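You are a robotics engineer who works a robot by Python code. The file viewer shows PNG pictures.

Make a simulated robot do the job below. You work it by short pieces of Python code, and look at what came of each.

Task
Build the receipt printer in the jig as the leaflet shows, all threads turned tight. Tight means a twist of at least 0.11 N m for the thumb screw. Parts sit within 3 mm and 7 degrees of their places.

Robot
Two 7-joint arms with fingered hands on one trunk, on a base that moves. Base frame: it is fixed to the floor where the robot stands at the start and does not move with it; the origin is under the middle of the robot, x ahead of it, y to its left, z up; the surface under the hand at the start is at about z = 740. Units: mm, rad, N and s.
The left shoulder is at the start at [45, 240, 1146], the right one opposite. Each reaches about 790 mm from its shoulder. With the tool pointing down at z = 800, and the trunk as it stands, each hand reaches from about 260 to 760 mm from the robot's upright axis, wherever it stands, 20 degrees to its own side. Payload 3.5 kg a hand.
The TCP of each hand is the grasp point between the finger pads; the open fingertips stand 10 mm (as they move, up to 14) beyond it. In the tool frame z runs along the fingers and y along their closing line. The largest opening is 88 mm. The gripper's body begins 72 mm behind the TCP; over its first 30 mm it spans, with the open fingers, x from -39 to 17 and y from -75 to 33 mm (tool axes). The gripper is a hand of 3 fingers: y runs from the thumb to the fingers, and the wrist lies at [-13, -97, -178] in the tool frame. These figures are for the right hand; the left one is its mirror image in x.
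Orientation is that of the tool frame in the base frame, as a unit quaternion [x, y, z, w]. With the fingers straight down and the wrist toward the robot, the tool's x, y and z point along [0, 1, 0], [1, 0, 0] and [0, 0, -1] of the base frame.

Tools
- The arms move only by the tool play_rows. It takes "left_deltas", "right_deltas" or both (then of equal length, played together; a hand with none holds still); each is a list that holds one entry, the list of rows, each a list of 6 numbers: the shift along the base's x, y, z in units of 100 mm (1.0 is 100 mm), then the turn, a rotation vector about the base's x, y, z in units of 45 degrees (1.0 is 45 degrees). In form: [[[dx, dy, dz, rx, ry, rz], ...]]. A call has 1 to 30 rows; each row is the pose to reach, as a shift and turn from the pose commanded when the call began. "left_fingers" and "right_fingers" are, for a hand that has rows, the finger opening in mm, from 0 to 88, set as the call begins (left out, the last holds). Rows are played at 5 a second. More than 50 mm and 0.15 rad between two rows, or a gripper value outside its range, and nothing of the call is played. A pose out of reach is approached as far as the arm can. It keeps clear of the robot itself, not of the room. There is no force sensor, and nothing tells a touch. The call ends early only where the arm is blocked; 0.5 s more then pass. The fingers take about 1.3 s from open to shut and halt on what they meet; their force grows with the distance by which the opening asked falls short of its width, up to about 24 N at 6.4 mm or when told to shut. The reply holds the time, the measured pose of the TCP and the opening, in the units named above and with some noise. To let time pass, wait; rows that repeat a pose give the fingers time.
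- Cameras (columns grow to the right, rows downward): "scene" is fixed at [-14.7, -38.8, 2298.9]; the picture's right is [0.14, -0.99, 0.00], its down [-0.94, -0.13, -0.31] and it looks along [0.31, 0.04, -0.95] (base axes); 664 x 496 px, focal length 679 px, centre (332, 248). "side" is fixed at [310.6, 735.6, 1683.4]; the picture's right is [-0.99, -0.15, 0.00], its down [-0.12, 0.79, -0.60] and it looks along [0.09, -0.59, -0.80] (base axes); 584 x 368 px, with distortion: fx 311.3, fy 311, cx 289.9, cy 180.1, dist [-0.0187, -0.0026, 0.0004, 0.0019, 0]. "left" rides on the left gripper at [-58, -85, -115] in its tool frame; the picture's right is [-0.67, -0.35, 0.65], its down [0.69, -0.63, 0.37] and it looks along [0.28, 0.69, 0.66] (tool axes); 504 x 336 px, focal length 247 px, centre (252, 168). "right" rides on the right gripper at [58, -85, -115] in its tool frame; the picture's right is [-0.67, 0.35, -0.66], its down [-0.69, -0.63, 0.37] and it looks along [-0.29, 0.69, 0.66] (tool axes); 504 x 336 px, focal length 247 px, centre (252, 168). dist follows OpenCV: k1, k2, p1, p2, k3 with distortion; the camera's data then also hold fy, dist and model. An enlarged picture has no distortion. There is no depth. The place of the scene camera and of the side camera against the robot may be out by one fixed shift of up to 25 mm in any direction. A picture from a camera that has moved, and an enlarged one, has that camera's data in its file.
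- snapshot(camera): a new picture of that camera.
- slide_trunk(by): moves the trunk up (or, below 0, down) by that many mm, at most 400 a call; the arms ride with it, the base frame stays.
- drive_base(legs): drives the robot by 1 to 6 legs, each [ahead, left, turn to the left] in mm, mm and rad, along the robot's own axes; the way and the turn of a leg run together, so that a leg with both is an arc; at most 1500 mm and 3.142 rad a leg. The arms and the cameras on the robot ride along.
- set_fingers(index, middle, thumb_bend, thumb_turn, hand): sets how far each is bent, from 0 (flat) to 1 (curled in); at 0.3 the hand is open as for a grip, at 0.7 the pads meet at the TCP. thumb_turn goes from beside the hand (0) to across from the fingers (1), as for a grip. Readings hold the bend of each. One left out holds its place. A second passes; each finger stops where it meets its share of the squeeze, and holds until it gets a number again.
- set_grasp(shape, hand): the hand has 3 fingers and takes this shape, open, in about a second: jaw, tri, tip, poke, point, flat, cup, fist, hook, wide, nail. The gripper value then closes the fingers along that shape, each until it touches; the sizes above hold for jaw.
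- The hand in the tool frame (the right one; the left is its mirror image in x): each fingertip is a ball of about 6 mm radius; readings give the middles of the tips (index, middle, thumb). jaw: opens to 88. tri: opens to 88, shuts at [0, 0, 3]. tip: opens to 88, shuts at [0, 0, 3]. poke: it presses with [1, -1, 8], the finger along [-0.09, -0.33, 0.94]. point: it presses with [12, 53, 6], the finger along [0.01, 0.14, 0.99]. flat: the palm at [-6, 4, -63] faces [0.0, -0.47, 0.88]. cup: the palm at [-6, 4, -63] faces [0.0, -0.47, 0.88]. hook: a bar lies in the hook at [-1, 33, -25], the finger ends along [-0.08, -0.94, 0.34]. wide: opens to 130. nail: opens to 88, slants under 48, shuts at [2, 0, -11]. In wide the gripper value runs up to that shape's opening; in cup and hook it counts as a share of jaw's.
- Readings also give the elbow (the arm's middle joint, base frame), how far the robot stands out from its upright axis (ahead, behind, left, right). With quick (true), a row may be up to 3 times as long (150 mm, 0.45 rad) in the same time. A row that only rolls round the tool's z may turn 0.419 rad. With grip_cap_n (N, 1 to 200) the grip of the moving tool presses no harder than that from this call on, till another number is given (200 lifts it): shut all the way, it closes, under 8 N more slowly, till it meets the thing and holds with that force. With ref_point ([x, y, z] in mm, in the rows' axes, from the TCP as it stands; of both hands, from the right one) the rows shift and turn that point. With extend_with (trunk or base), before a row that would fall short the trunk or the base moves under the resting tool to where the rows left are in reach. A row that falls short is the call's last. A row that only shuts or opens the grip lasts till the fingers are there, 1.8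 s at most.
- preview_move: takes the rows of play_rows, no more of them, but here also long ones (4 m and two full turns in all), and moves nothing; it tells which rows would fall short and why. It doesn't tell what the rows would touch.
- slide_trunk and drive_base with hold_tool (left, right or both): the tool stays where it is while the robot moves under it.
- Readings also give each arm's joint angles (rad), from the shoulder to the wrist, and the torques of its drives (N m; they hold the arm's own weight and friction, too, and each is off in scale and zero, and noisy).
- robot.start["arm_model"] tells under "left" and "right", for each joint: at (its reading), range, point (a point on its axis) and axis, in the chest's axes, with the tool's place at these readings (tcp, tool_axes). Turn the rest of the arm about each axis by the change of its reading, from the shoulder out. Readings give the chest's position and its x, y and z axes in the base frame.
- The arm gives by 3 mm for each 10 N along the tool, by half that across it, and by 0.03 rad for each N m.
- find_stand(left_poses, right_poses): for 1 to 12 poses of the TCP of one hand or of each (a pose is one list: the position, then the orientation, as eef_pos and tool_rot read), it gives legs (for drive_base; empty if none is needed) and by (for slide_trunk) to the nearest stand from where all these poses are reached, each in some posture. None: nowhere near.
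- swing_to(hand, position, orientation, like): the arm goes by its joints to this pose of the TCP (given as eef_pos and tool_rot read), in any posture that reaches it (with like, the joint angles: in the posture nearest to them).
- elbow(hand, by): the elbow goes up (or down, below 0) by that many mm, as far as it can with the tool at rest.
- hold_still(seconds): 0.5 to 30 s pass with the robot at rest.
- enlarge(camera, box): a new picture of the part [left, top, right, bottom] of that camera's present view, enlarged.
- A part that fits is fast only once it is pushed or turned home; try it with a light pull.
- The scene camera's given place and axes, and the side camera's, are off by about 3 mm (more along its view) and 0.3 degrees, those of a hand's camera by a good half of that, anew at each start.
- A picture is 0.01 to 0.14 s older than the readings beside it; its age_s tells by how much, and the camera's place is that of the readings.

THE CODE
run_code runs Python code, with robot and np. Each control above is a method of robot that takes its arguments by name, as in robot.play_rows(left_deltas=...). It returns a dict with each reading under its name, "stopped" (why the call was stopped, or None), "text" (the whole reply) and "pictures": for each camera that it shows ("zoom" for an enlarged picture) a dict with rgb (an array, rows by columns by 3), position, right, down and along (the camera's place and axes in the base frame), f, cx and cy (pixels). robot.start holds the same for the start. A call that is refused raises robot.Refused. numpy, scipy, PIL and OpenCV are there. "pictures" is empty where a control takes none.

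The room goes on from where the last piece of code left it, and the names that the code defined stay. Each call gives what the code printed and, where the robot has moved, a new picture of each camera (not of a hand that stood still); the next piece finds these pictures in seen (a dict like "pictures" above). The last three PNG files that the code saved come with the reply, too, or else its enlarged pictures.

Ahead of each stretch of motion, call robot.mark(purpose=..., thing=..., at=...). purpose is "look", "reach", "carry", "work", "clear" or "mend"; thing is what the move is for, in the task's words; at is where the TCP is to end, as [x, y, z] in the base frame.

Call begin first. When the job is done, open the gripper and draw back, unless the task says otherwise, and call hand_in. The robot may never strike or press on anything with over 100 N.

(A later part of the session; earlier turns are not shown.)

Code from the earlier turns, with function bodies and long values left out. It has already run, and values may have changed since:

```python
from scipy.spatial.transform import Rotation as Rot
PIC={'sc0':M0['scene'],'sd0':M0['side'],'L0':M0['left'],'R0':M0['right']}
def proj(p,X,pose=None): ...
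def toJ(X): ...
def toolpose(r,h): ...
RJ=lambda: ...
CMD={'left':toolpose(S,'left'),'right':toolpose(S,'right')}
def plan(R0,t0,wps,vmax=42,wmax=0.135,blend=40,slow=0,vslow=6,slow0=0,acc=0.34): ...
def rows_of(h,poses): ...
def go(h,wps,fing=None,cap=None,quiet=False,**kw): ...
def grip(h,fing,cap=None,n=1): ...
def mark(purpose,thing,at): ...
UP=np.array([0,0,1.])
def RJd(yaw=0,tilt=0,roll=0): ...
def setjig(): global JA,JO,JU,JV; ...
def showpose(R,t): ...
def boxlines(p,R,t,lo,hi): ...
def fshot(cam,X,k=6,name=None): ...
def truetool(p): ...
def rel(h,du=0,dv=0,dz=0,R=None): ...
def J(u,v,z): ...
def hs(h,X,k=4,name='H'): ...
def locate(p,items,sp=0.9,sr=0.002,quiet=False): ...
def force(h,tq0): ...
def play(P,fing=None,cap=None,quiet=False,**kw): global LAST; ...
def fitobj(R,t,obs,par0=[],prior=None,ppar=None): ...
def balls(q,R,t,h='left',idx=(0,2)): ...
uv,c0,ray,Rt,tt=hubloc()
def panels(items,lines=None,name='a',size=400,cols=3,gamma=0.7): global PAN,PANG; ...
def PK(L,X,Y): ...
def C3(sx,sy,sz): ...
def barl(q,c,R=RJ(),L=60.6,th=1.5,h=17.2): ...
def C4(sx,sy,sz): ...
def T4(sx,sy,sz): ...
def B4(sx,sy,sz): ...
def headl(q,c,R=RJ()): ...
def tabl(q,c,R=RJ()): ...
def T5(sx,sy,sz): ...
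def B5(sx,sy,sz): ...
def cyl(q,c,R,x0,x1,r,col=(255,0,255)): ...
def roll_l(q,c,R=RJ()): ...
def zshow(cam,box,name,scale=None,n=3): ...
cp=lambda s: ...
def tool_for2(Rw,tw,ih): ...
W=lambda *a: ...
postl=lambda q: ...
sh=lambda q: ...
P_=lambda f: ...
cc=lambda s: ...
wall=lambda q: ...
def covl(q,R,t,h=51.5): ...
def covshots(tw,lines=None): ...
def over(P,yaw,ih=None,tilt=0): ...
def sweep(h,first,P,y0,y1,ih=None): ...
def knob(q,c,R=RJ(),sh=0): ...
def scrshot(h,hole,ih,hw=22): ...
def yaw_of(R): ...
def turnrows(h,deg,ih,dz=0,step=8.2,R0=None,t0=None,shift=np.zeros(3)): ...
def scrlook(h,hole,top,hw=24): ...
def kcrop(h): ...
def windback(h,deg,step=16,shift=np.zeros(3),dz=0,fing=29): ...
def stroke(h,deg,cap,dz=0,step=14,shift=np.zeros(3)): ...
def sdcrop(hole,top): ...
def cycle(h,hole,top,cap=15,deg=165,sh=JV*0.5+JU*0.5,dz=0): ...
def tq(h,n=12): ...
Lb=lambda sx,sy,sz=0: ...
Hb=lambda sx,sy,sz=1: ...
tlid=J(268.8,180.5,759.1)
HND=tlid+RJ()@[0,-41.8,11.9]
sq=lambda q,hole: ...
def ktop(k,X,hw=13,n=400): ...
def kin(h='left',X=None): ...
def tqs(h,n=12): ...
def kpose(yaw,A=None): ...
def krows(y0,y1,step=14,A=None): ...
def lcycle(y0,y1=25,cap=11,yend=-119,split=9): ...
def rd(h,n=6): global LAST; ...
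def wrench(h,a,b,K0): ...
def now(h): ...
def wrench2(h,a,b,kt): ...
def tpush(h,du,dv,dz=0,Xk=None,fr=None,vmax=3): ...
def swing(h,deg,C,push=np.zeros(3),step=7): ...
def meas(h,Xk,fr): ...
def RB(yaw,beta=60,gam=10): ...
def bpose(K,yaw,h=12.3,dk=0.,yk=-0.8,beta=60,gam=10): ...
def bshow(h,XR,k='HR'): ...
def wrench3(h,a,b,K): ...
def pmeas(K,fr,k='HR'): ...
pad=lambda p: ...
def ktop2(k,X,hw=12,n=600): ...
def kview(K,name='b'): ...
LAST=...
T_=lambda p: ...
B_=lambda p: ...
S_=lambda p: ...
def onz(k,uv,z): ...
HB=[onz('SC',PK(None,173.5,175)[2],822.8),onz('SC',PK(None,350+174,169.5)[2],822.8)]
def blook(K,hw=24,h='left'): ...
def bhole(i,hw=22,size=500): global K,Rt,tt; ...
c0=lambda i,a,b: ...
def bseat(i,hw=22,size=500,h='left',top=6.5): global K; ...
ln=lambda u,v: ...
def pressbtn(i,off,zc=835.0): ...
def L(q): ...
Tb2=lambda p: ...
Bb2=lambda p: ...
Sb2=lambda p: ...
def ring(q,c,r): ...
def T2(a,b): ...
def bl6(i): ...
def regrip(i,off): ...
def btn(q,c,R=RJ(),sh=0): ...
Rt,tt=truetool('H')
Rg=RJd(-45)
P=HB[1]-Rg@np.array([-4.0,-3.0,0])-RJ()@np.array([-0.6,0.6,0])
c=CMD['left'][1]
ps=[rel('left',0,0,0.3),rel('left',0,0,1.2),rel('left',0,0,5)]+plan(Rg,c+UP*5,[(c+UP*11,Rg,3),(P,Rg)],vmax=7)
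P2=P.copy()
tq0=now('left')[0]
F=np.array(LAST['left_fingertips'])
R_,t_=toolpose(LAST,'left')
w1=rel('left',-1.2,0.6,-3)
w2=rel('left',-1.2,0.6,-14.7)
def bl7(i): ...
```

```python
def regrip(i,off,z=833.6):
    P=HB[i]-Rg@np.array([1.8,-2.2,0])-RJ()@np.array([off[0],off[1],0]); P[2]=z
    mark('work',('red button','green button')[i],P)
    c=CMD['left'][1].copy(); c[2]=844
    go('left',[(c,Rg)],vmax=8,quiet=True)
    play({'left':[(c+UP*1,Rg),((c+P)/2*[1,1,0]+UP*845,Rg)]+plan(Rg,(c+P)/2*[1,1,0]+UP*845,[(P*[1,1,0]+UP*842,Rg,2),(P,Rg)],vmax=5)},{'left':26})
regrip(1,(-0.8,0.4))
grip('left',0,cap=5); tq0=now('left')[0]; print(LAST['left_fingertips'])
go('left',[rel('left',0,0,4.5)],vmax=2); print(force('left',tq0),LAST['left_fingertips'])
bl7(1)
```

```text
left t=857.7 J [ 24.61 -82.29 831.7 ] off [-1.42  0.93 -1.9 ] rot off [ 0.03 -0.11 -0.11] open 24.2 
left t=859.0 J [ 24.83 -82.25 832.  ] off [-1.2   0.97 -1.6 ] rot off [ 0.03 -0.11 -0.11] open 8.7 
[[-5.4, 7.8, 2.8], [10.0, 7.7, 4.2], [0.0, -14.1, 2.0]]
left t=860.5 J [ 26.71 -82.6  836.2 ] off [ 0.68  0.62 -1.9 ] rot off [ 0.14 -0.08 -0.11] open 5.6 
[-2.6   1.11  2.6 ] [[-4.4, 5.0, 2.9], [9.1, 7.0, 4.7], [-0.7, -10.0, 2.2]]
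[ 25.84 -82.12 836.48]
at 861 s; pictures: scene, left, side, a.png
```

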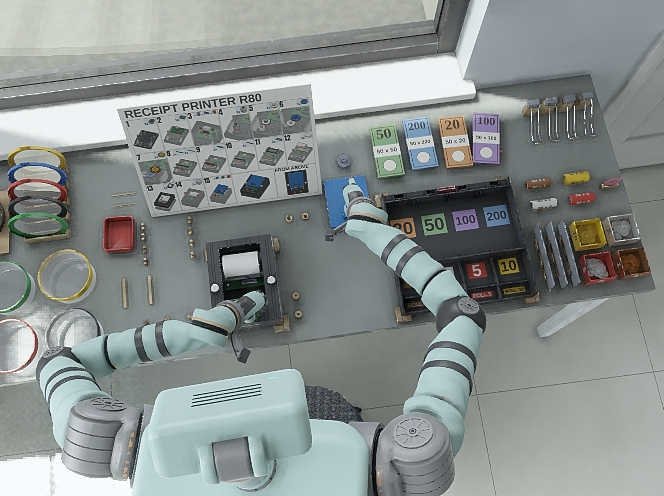

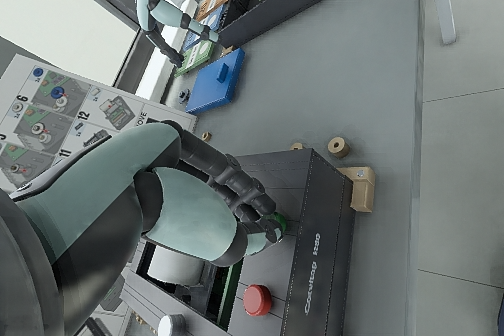

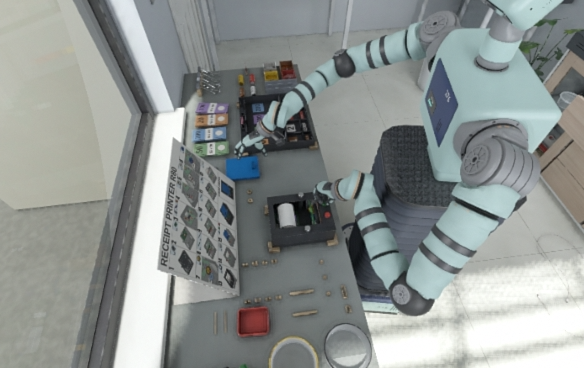

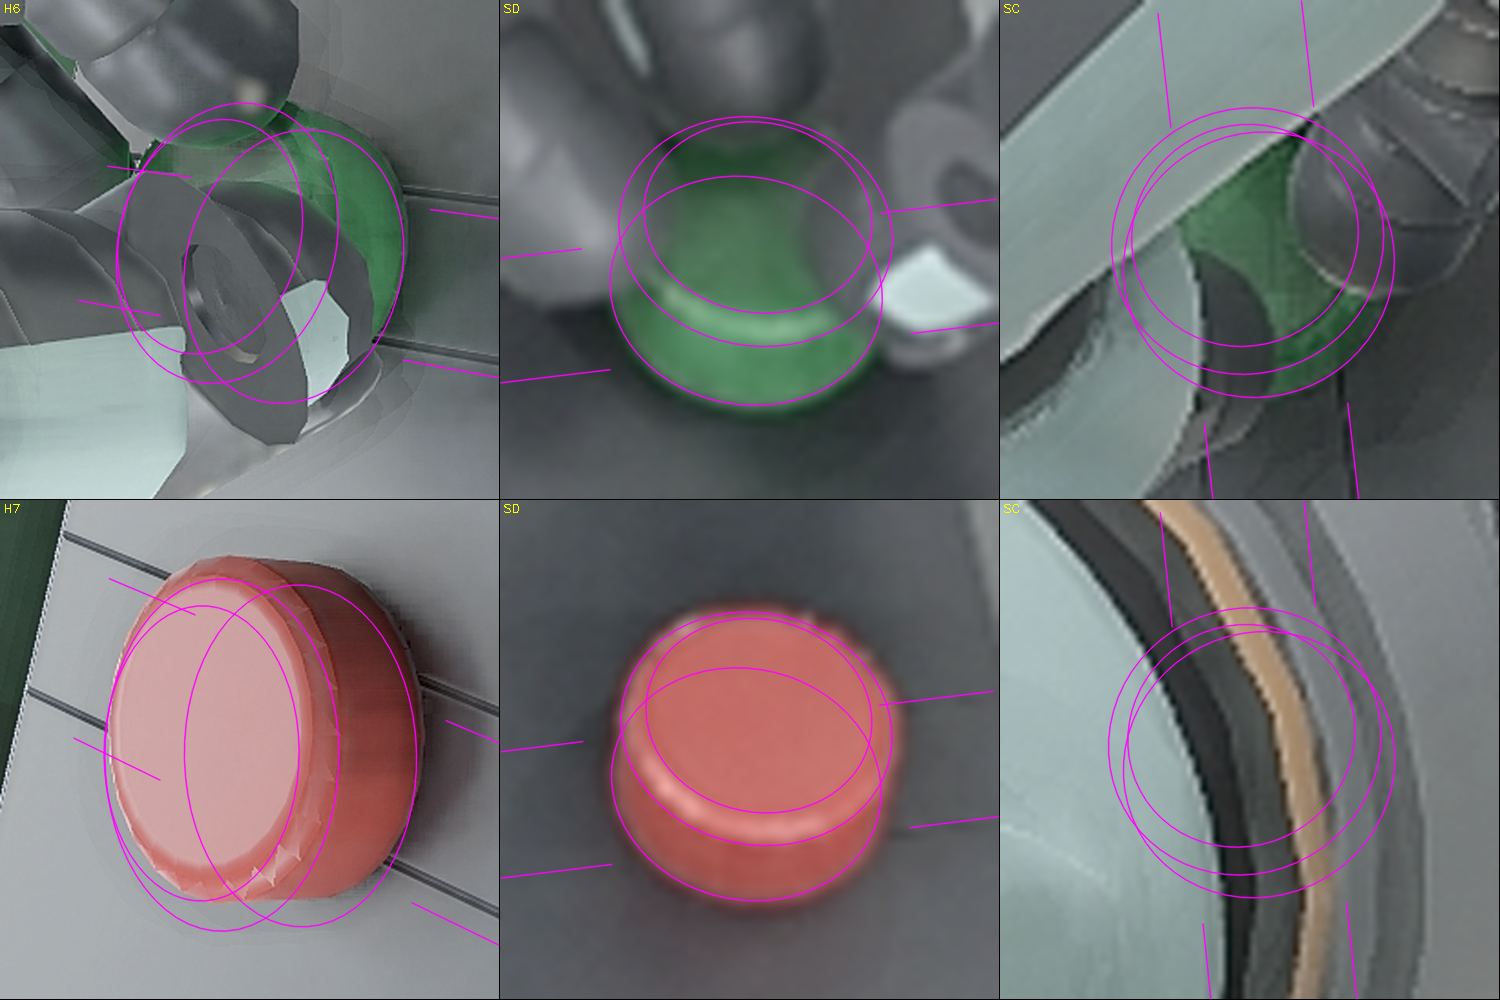

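```python
def lidl(q,R,t):
    return boxlines(q,R,t,(-50.9,-61.75,-13.2),(50.9,61.75,0))+boxlines(q,R,t,(-16,-45.8,0),(16,-37.8,12))
hs('right',tlid-JV*20,1.6,'H'); fshot('side',tlid,6,name='SD'); fshot('scene',tlid,6,name='SC')
panels([(k_,tlid,85) for k_ in('H','SD','SC')],lines=lambda q: lidl(q,RJ(),tlid),size=520,name='a')
hs('right',HND,4,'H4'); hs('left',tlid,4,'HL')
panels([('H4',HND-UP*5,35),('HL',tlid,80)],size=750,cols=2,name='b')
print(toJ(truetool('H4')[1]))
```

```text
[266.33 138.94 822.75]
at 861 s; pictures: a.png, b.png
```

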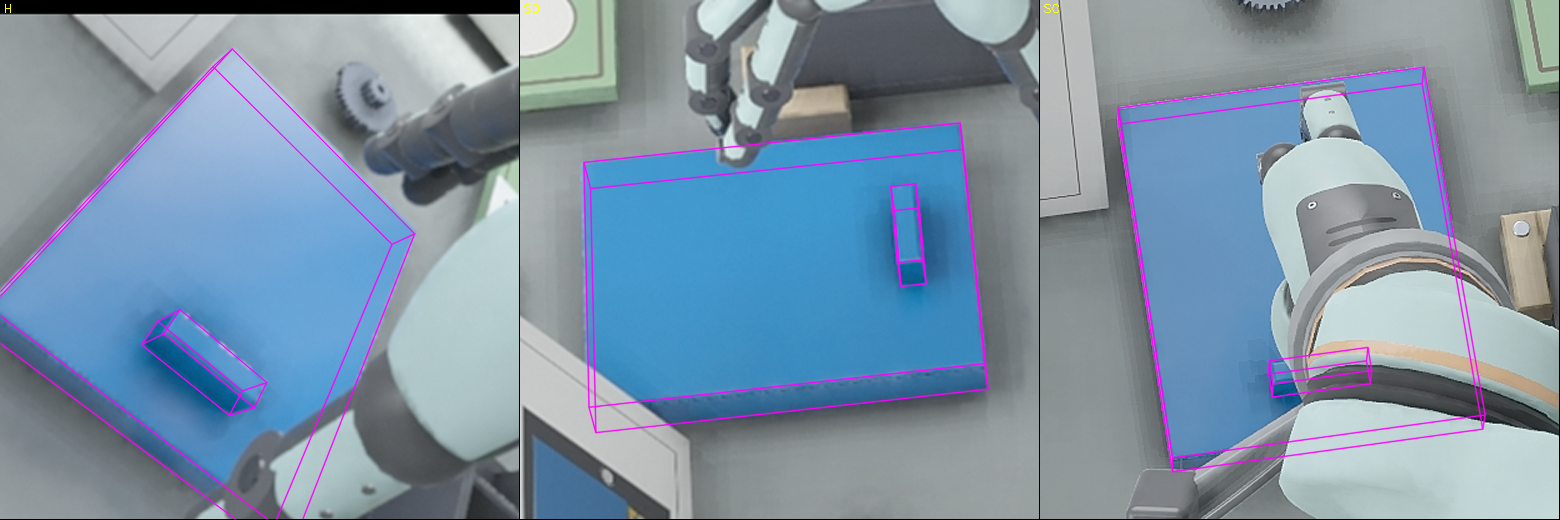

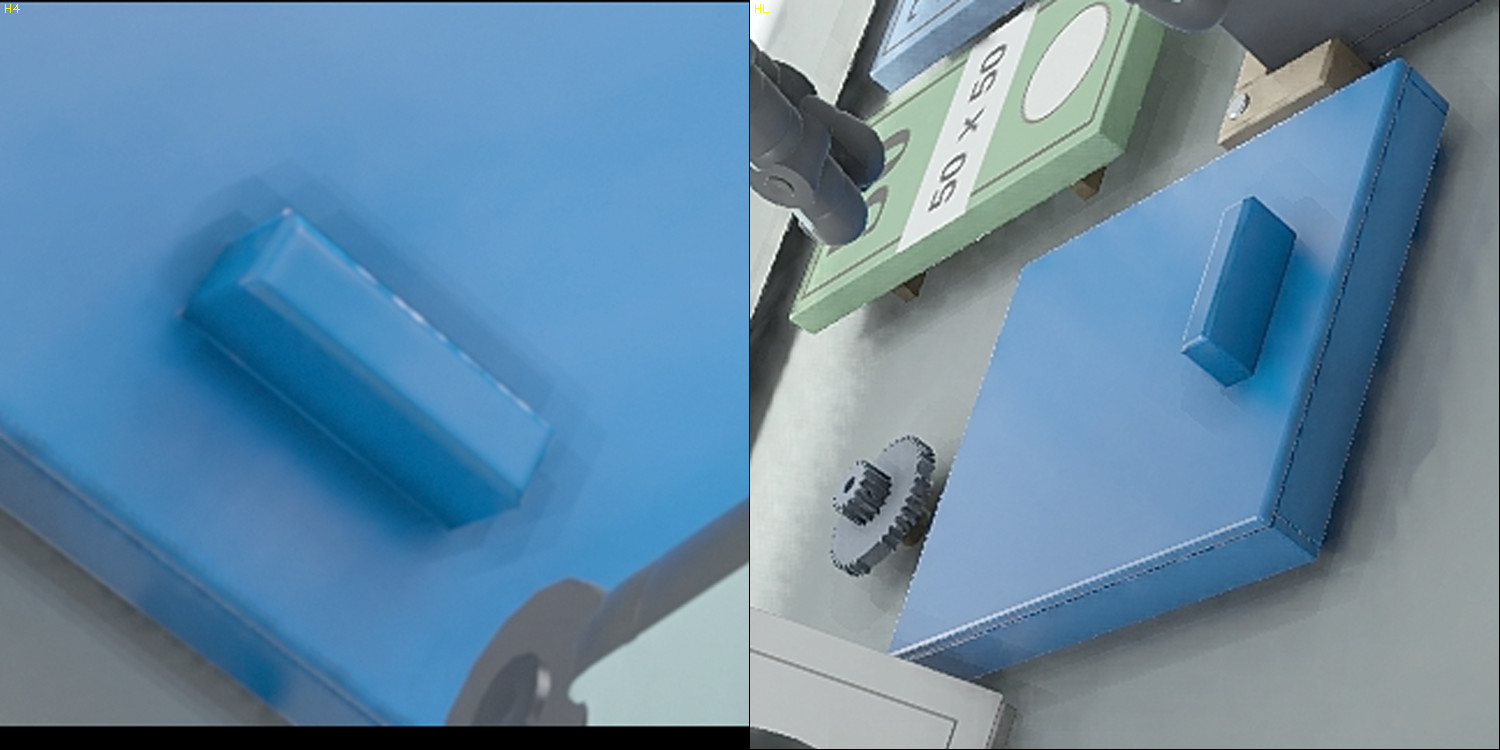

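```python
c=CMD['left'][1]
LP=J(-190,-70,885)
pl=plan(*CMD['left'],[(c+UP*38-JU*8,Rg,25),(LP,Rg)],vmax=32)
RL=RJd(0,-3); tg=J(268.4,138.6,769.3)
pr=plan(*CMD['right'],[(tg,RL)],vmax=12,slow=14,vslow=4.5)
pr=[(CMD['right'][1],RL)]*2+pr
N=max(len(pl),len(pr)); pl+=[pl[-1]]*(N-len(pl)); pr+=[pr[-1]]*(N-len(pr))
r=robot.preview_move(left_deltas=[rows_of('left',pl)],right_deltas=[rows_of('right',pr)]); print(N,r['text'][:500])
```

```text
11 every row is in reach
left fingertips at the last pose, as now bent (base frame): [[252.0, 375.0, 881.0], [260.0, 386.0, 880.0], [241.0, 386.0, 882.0]]
right fingertips at the last pose, as now bent (base frame): [[624.0, 21.0, 770.0], [631.0, 8.0, 770.0], [532.0, -12.0, 767.0]]
at 861 s; pictures: scene, side
```

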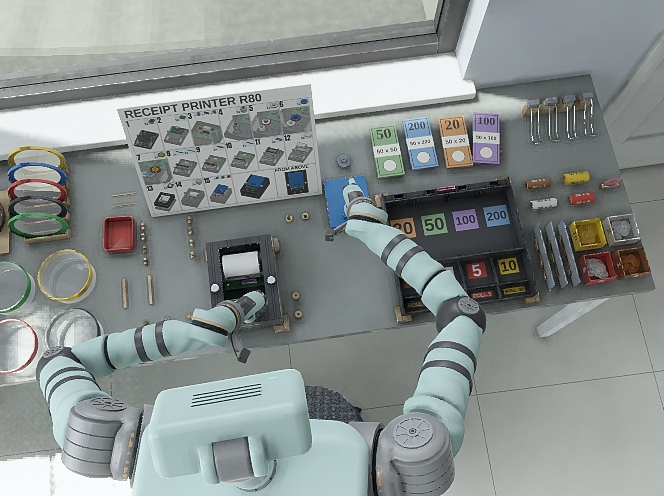

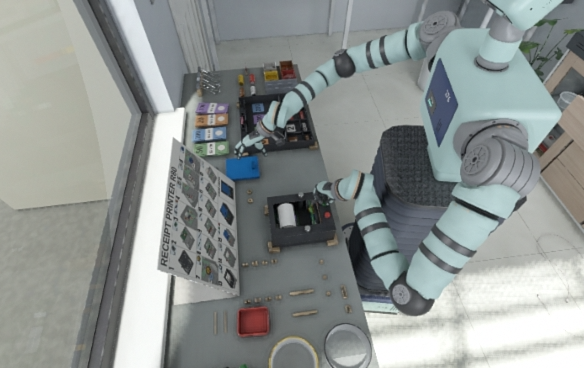

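```python
mark('reach','lid',tg)
play({'left':pl,'right':pr},{'left':50,'right':24},cap=200)
def llook(hw=32):
    global Rt,tt
    hs('right',HND,4,'H4'); Rt,tt=truetool('H4'); print('tool',toJ(tt),[toJ(tt+Rt@np.array(f)) for f in LAST['right_fingertips']])
    fshot('side',HND,6,name='SD'); fshot('scene',HND,6,name='SC')
    panels([(k_,HND-UP*5,hw) for k_ in('H4','SD','SC')],lines=lambda q: lidl(q,RJ(),tlid)+balls(q,Rt,tt,'right',(0,1,2)),size=500,name='a')
llook()
```

```text
left t=863.8 J [-191.11  -71.18  883.5 ] off [-1.11 -1.18 -1.5 ] rot off [ 0.03 -0.11 -0.11] open 47.8 
right t=863.8 J [266.84 138.6  771.6 ] off [-1.56 -0.    2.3 ] rot off [ 0.   -0.19  0.06] open 24.9 
tool [266.51 138.63 771.71] [array([262.3 , 156.39, 769.09]), array([274.89, 156.95, 770.07]), array([266.24, 120.57, 768.48])]
at 864 s; pictures: scene, right, left, side, a.png
```

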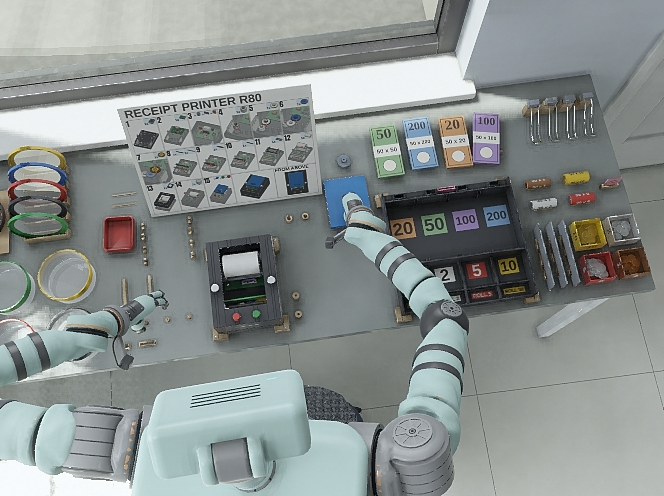

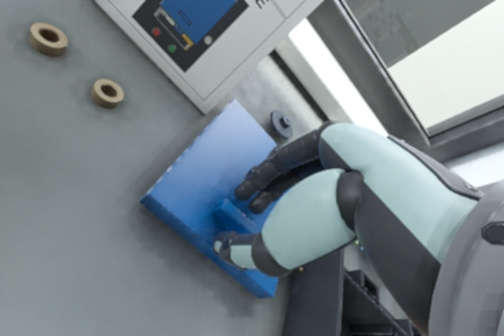

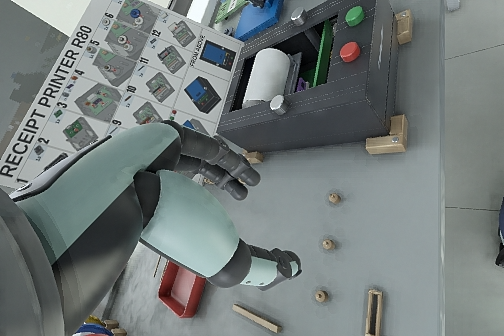

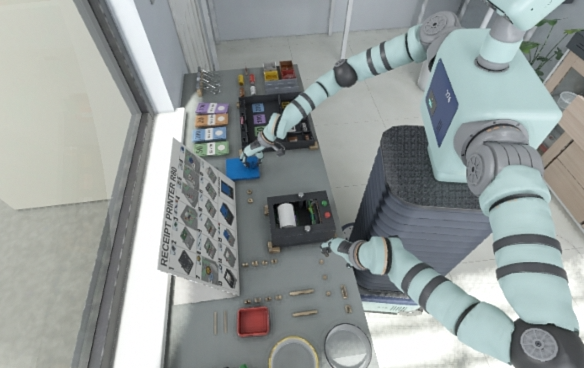

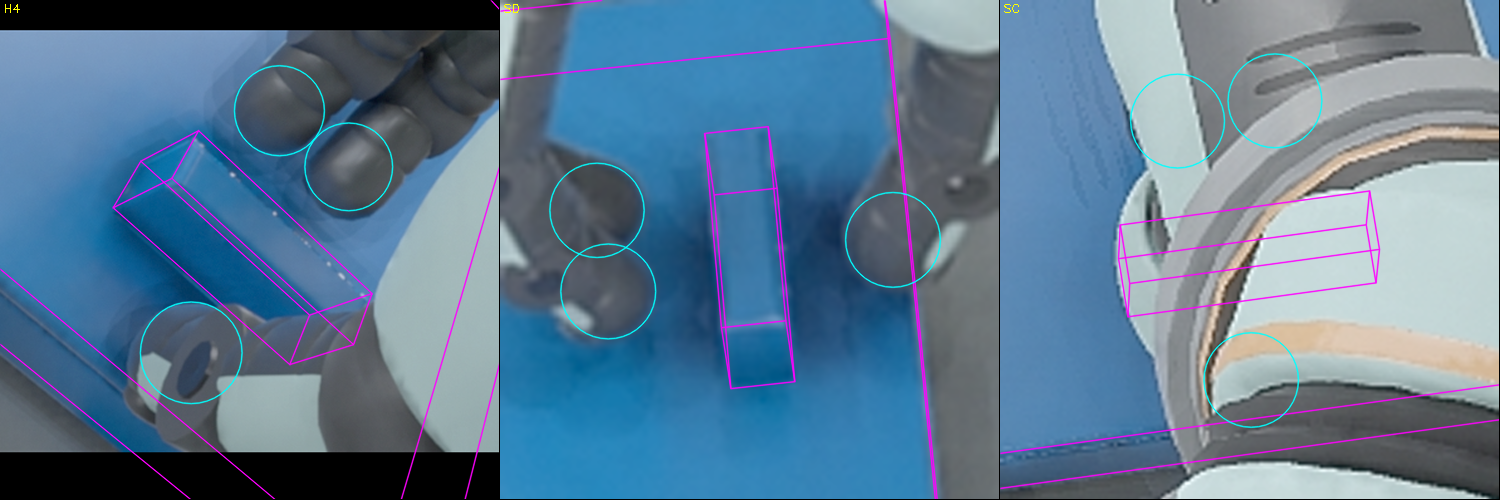

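```python
w=rel('right',0.8,0,-2.6); mark('reach','lid',w[0])
go('right',[w],vmax=2.5)
grip('right',0,cap=16); print(LAST['right_fingertips'])
llook()
```

```text
right t=864.8 J [267.57 140.36 771.  ] off [-1.63  1.76  4.3 ] rot off [-0.07 -0.1   0.06] open 24.9 
right t=866.2 J [267.26 139.31 770.3 ] off [-1.94  0.71  3.6 ] rot off [-0.16 -0.17 -0.1 ] open 5.6 
[[4.8, 10.3, 2.8], [-9.0, 10.7, 2.2], [0.1, -8.4, 3.1]]
tool [267.53 139.27 770.28] [array([262.74, 149.7 , 767.97]), array([276.54, 150.06, 768.64]), array([267.43, 131.03, 766.77])]
at 866 s; pictures: scene, right, side, a.png
```

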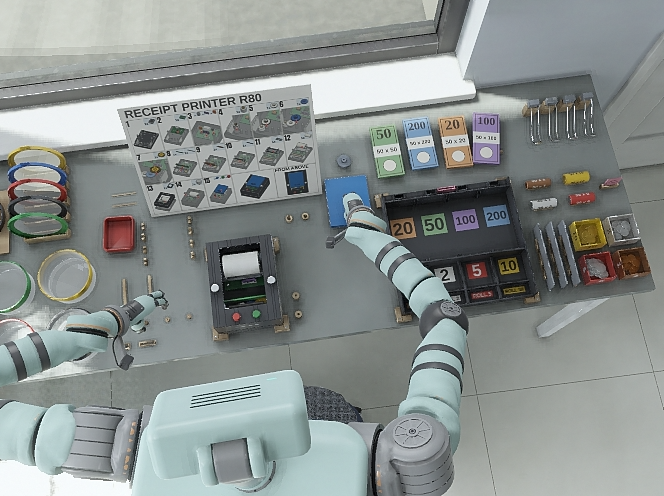

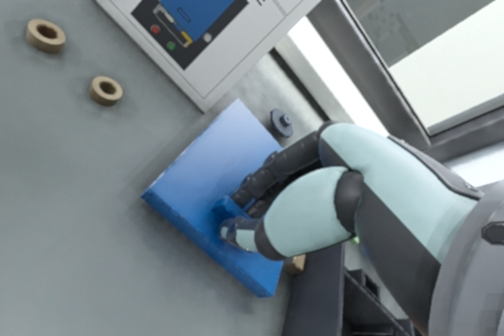

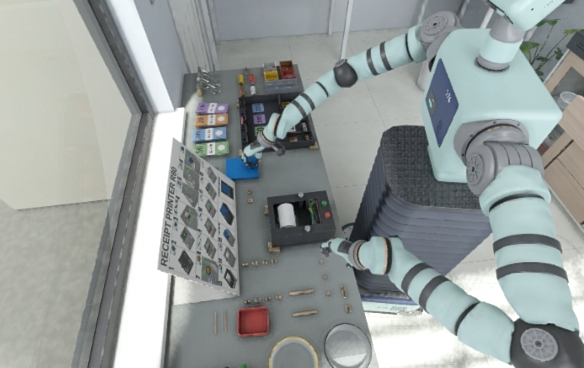

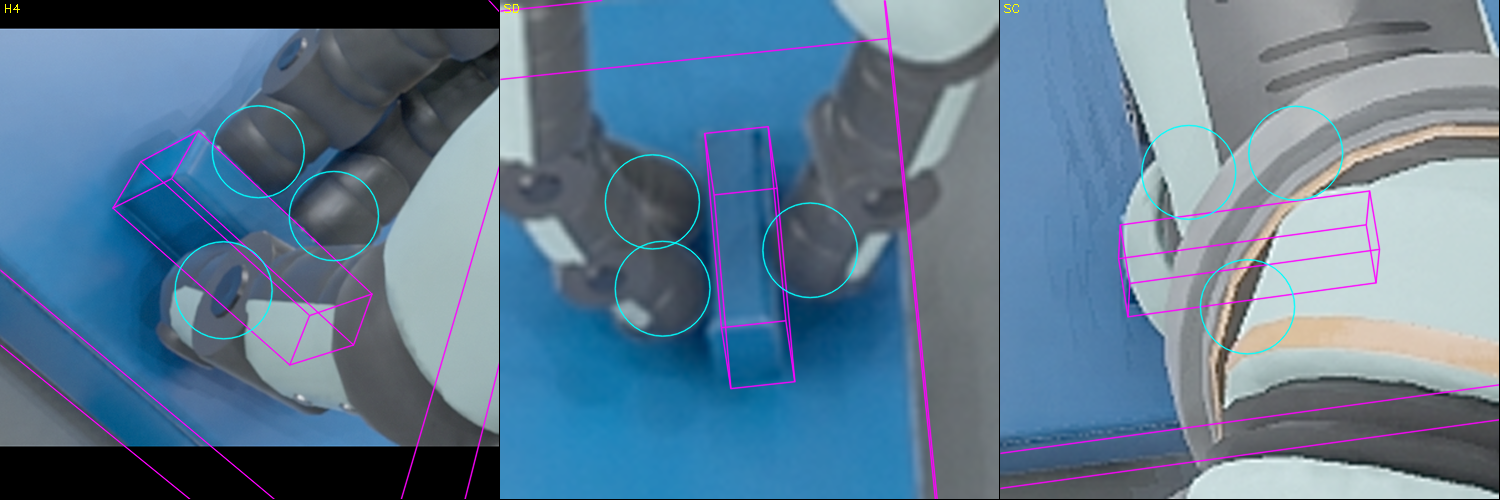

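```python
mark('carry','lid',J(0,-18,850))
go('right',[rel('right',0,0,27)],vmax=6); print(LAST['right_fingertips'])
def lidlook(c,R=None,hw=85):
    global Rt,tt
    hs('right',c-JV*20,1.5,'H'); Rt,tt=truetool('H'); print('tool',toJ(tt))
    fshot('side',c,6,name='SD'); fshot('scene',c,6,name='SC'); hs('left',c,2.5,'HL')
    panels([(k_,c,hw) for k_ in('H','SD','SC','HL')],lines=(lambda q: lidl(q,R,c)) if R is not None else None,size=700,cols=2,name='a')
lidlook(tlid+UP*22+JV*1.5,RJ())
```

```text
right t=868.2 J [267.31 138.77 794.5 ] off [-1.89  0.17  0.8 ] rot off [-0.09 -0.26  0.06] open 4.4 
[[5.2, 8.0, 2.6], [-9.2, 8.2, 3.7], [0.6, -6.7, 2.0]]
tool [267.78 139.3  794.43]
at 868 s; pictures: scene, right, side, a.png
```

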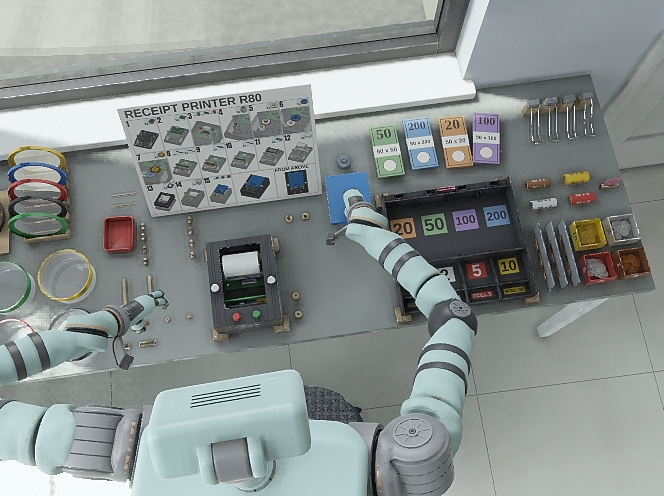

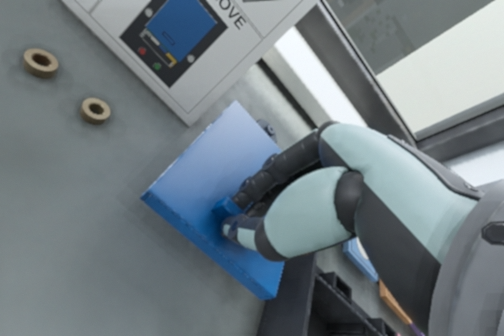

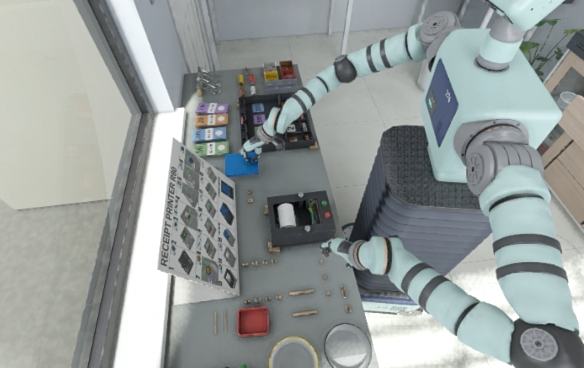

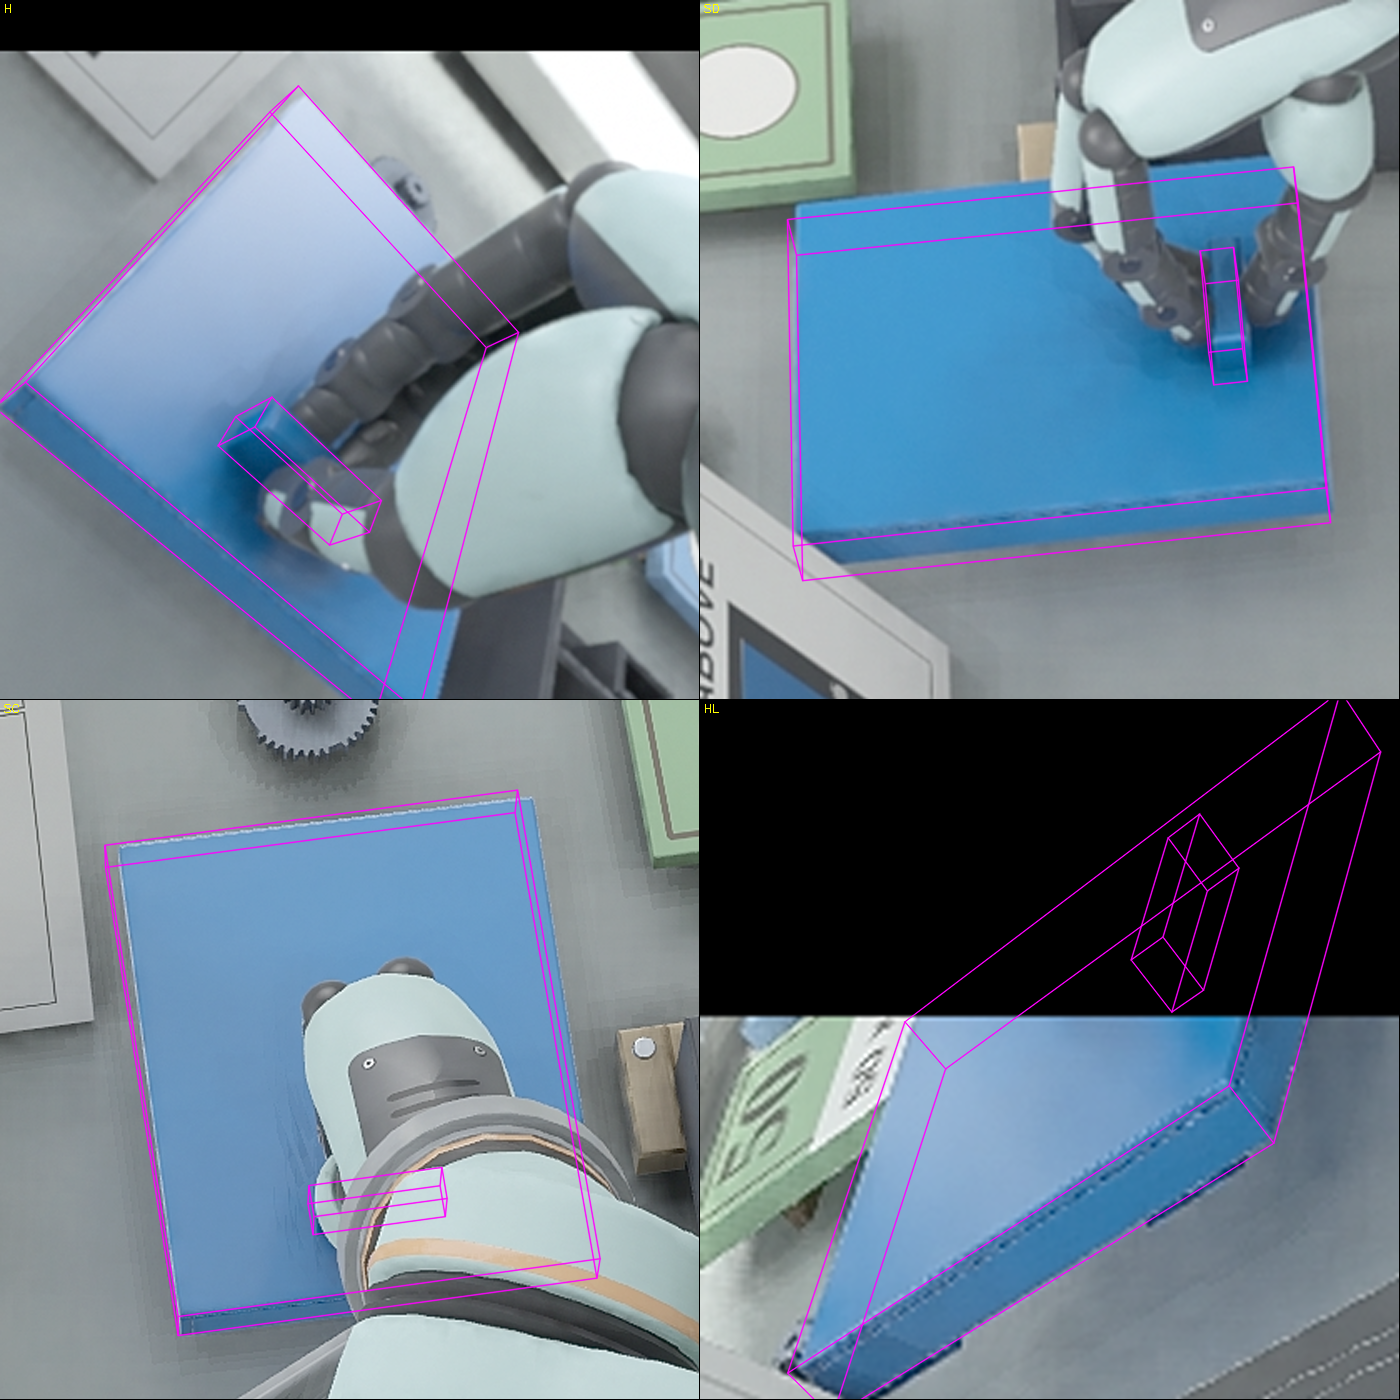

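```python
a_,b_,h_=50.9,61.75,13.2
FL,FR,NL,NR=(-a_,b_,0),(a_,b_,0),(-a_,-b_,0),(a_,-b_,0); NLb=(-a_,-b_,-h_); FLb=(-a_,b_,-h_); NRb=(a_,-b_,-h_)
obs=[PK(FR,796,204),PK(NL,1330,479),PK(NLb,1333,513),PK([FL,FR],797,500),PK([FR,NR],1000,185),PK([FR,NR],1250,161),PK([FLb,NLb],860,563),PK([FLb,NLb],1100,537),
     PK(FL,120,848),PK(FR,533,797),PK(NLb,182,1333),PK(NL,181,1313),PK([FR,NR],577,1095),
     PK(FL,302,94),PK([FL,NL],100,305),PK([FL,FR],420,225),PK([NLb,NRb],180,553),PK([FR,NR],455,640)]
Rl,tl=fitobj(RJ(),tlid+UP*22,obs,prior=[5,5,5,.1,.1,.1])
IHL=(Rt.T@Rl,Rt.T@(tl-tt)); print(IHL[1])
c=tl+Rl@np.array([-50,0,-14])
hs('left',c+JV*28,6,'HL1'); hs('left',c-JV*30,6,'HL2')
panels([('HL1',c+JV*28,45),('HL2',c-JV*30,45)],size=750,cols=2,name='b',gamma=0.6)
```

```text
res/sigma [ 1.   1.6 -3.9 -1.4 -0.6 -1.4  1.7  1.5  4.8 -1.8 -0.8 -3.8 -1.9 -2.7 -1.2 -2.6  0.1 -2.9 -0.5 -0.   1.8  1.7  1.4  0.5 -4.2 -0.5] par []
J [270.2  180.45 783.56] rot [-1.9  -1.06 -1.26]
[-2.43 40.54 12.97]
at 868 s; pictures: b.png
```

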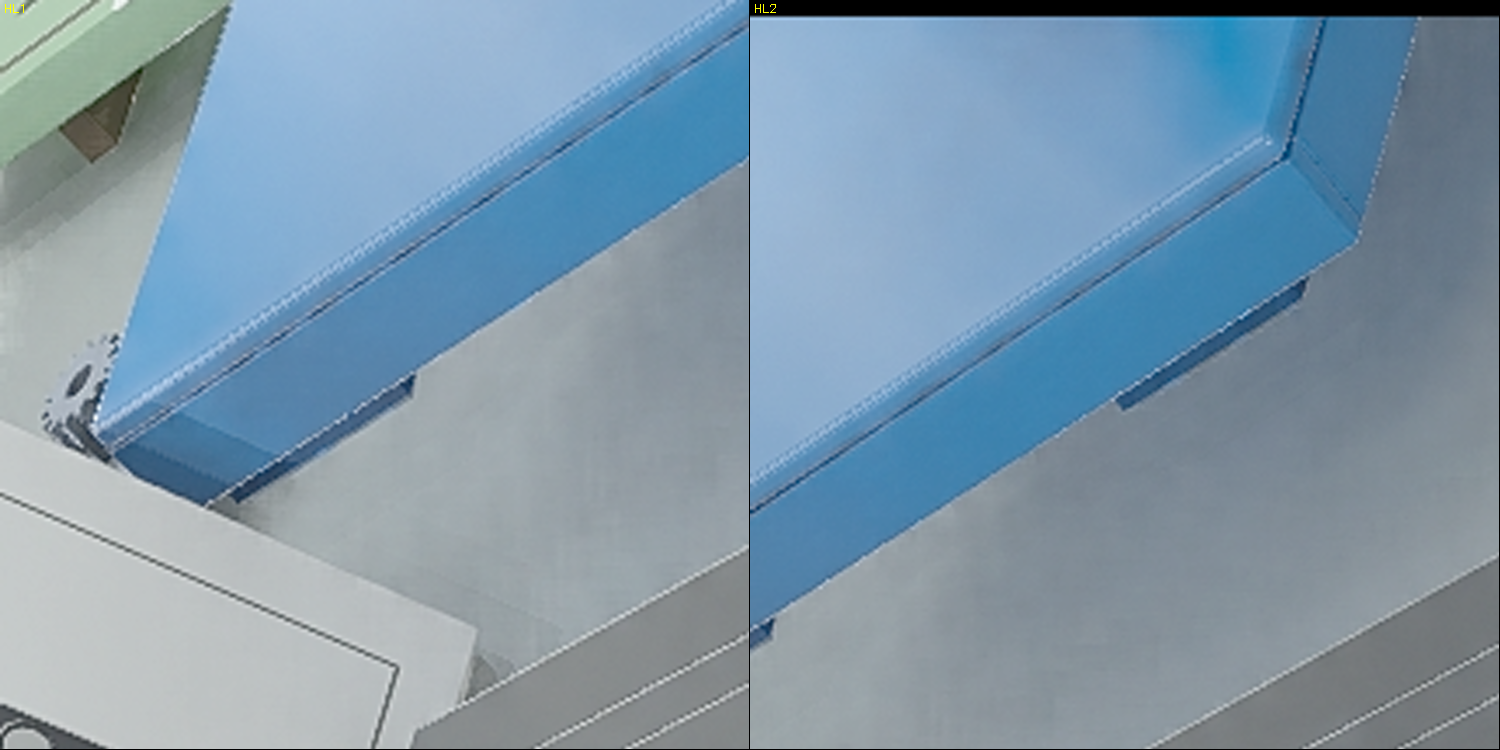

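```python
W_=lambda x: tl+Rl@np.array(x,float)
locate('HL2',[(W_(NLb),PK(None,1357,240)[2])],sp=1.5,sr=0.003); PIC['HL1']['perr']=PIC['HL2']['perr']
def onl(X,Y,u):
    k,_,uv=PK(None,X,Y); o,d=ray(k,uv); o=Rl.T@(o-tl); d=Rl.T@d; return (o+d*(u-o[0])/d[0]).round(1)
print('edge',onl(1357,240,-50.9),onl(1000,472,-50.9),onl(300,444,-50.9),onl(100,430,-50.9))
for u in(-46.3,-45,-43):
    print(u,[onl(*p,u) for p in((1302,296),(1125,411),(411,396),(240,503))])
```

```text
perr [0.35 0.19 0.93] [-0.08 -0.1  -0.01] res [-0. -0.]
edge [-50.9 -61.8 -13.2] [-50.9 -11.9 -12.9] [-50.9  41.7 -12.1] [-50.9  60.    1.3]
-46.3 [array([-46.3, -49.5, -17.4]), array([-46.3, -24.7, -17.3]), array([-46.3,  30.5, -16.8]), array([-46.3,  58.5, -16.4])]
-45 [array([-45. , -48.5, -18.1]), array([-45. , -23.7, -18. ]), array([-45. ,  31.8, -17.5]), array([-45. ,  59.8, -17.1])]
-43 [array([-43. , -47. , -19.2]), array([-43. , -22. , -19.1]), array([-43. ,  33.7, -18.6]), array([-43. ,  61.9, -18.2])]
at 868 s; pictures: none, as the robot has not moved
```

```python
def lidR(rx=0,ry=0,rz=0): return RJ()@Rot.from_rotvec(np.radians([rx,ry,rz])).as_matrix()
def lidtool(Rgoal,tgoal):
    R=Rgoal@IHL[0].T; return tgoal-R@IHL[1],R
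Rc,tc=CMD['right']; dRc=Rc@Rt.T; dtc=tc-tt; print('cmd-true',RJ().T@dtc)
tg,Rq=lidtool(lidR(0,-2.3,0),J(0.9,21.5,852.5)); Rq=dRc@Rq; tg=tg+RJ()@np.array([1,-0.3,-0.8])
print(toJ(tg))
wp=[(J(268,124,868),Rc,45),(J(190,70,897),Rq,60),(tg+UP*32+JU*22+JV*8,Rq,24),(tg,Rq)]
ps=plan(*CMD['right'],wp,vmax=30,slow=12,vslow=6,acc=0.22)
r=robot.preview_move(right_deltas=[rows_of('right',ps)]); print(len(ps),r['text'][:400])
for t_,R_ in ps:
    Rl_=R_@dRc.T@IHL[0]; R2=dRc.T@R_; cs=np.array([t_+R2@IHL[1]+R2@IHL[0]@np.array([x*a_,y*b_,-18.8]) for x in(-1,1) for y in(-1,1)]); cj=np.array([toJ(c) for c in cs])
    print(toJ(t_),'umin %.0f vmax %.0f zmin %.0f'%(cj[:,0].min(),cj[:,1].max(),cj[:,2].min()),'leaf v %.0f'%(213.3+0.555*(cj[:,2].min()-745.4)))
```

```text
cmd-true [ 1.42 -0.7  -0.73]
[  0.2  -20.33 861.18]
19 every row is in reach
right fingertips at the last pose, as now bent (base frame): [[357.0, 221.0, 860.0], [362.0, 208.0, 860.0], [344.0, 212.0, 860.0]]
[269.14 137.88 797.37] umin 220 vmax 241 zmin 765 leaf v 224
[268.98 135.94 807.22] umin 219 vmax 239 zmin 775 leaf v 229
[268.72 132.79 823.25] umin 219 vmax 236 zmin 791 leaf v 238
[267.08 127.68 845.19] umin 218 vmax 231 zmin 813 leaf v 251
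[255.62 116.29 867.99] umin 206 vmax 220 zmin 836 leaf v 263
[234.42 100.75 880.48] umin 185 vmax 204 zmin 849 leaf v 271
[210.98  84.99 888.29] umin 162 vmax 188 zmin 857 leaf v 275
[186.36  69.98 893.47] umin 138 vmax 173 zmin 863 leaf v 279
[160.78  55.9  895.87] umin 112 vmax 159 zmin 866 leaf v 280
[134.56  42.8  895.74] umin 86 vmax 146 zmin 865 leaf v 280
[108.25  29.89 895.14] umin 60 vmax 133 zmin 865 leaf v 280
[ 81.94  16.98 894.54] umin 34 vmax 120 zmin 864 leaf v 279
[ 55.66   4.09 893.94] umin 7 vmax 107 zmin 864 leaf v 279
[ 32.79  -7.07 892.71] umin -16 vmax 96 zmin 862 leaf v 278
[ 17.24 -13.99 884.31] umin -31 vmax 89 zmin 854 leaf v 274
[  9.4  -16.99 874.56] umin -39 vmax 86 zmin 844 leaf v 268
[  5.48 -18.41 868.86] umin -43 vmax 85 zmin 839 leaf v 265
[  2.23 -19.6  864.12] umin -46 vmax 84 zmin 834 leaf v 262
[  0.2  -20.33 861.18] umin -48 vmax 83 zmin 831 leaf v 261
at 868 s; pictures: scene, side
```

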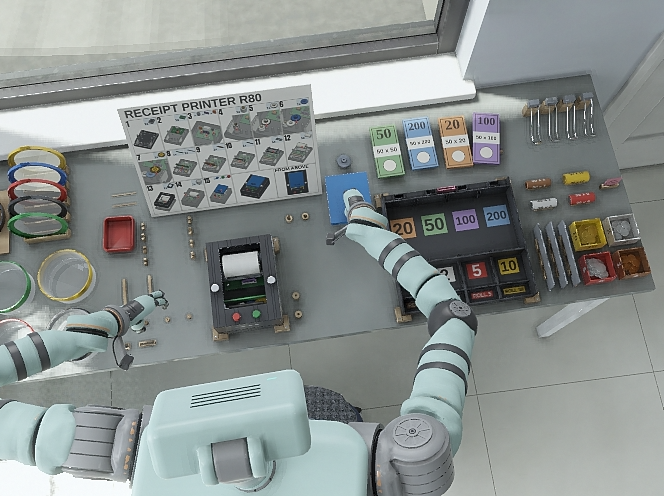

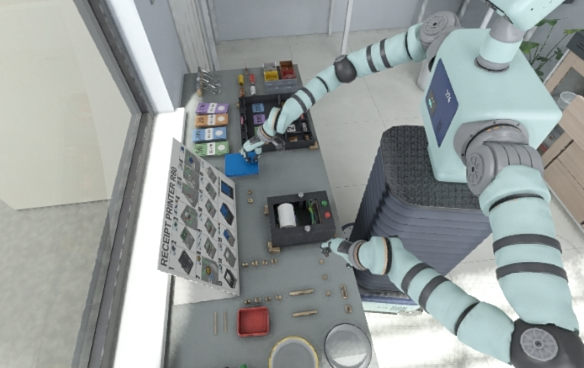

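```python
Hc=tl+Rl@np.array([0,-41.8,6])
hs('right',Hc,5,'H4'); fshot('side',Hc,6,name='SD'); R4,t4=truetool('H4')
panels([(k_,Hc,28) for k_ in('H4','SD')],lines=lambda q: lidl(q,Rl,tl)+balls(q,R4,t4,'right',(0,1,2)),size=750,cols=2,name='a',gamma=0.55)
```

```text
at 868 s; pictures: a.png
```

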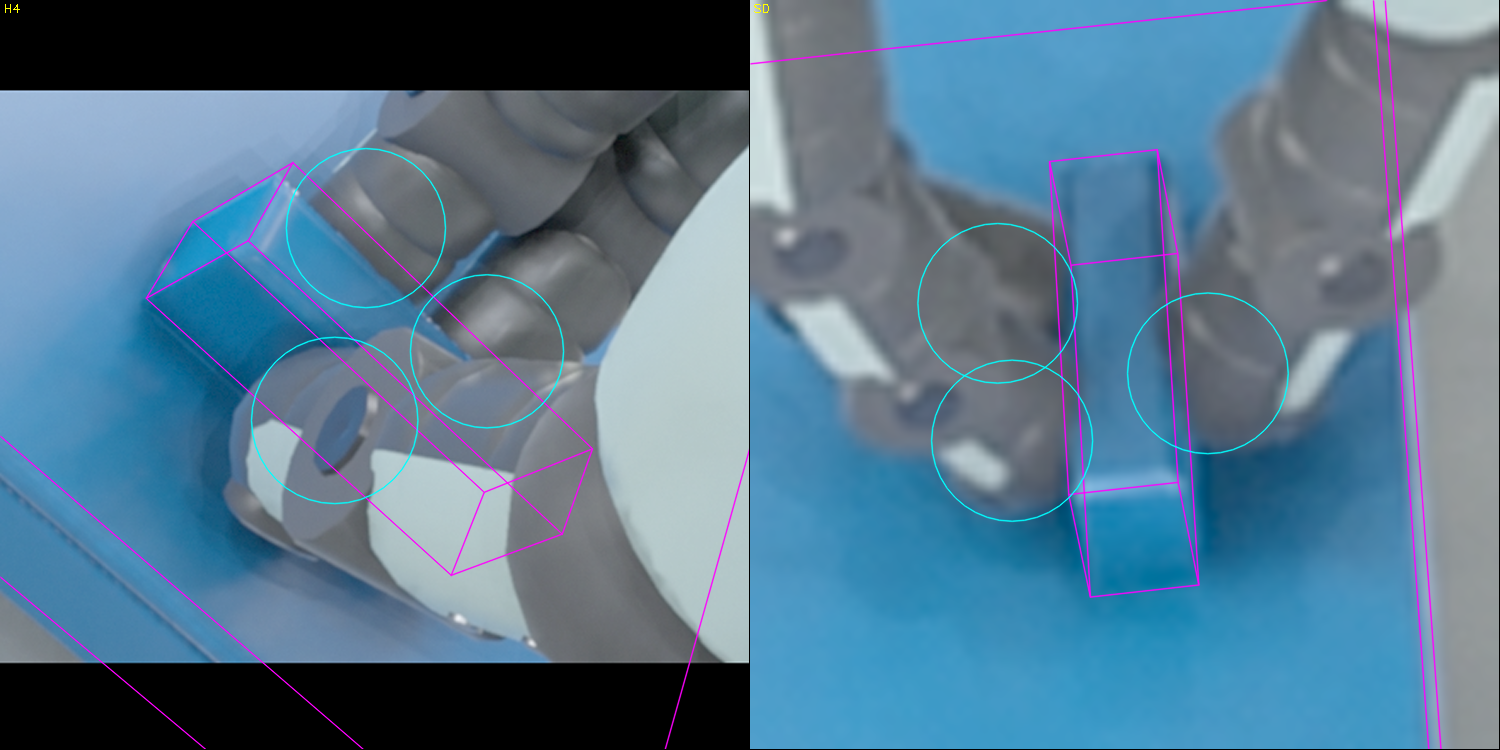

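```python
wp=[(J(268,124,868),Rc,45),(J(190,70,897),Rq,60),(tg+UP*33+JU*5+JV*2,Rq,26),(tg,Rq)]
mark('carry','lid',tg)
go('right',wp,vmax=30,slow=12,vslow=6,acc=0.22); print(LAST['right_fingertips'])
R_,t_=toolpose(LAST,'right'); Rl,tl=R_@IHL[0],t_+R_@IHL[1]; showpose(Rl,tl)
lidlook(tl,Rl)
```

```text
right t=872.3 J [ -0.63 -20.29 862.3 ] off [-0.83  0.04  1.12] rot off [ 0.02  0.01 -0.01] open 4.4 
[[5.2, 8.0, 2.6], [-9.2, 8.2, 3.7], [0.6, -6.7, 2.0]]
J [  1.11  21.25 852.89] rot [ 0.09 -2.05 -0.11]
tool [ -1.07 -20.07 862.84]
at 872 s; pictures: scene, right, side, a.png
```

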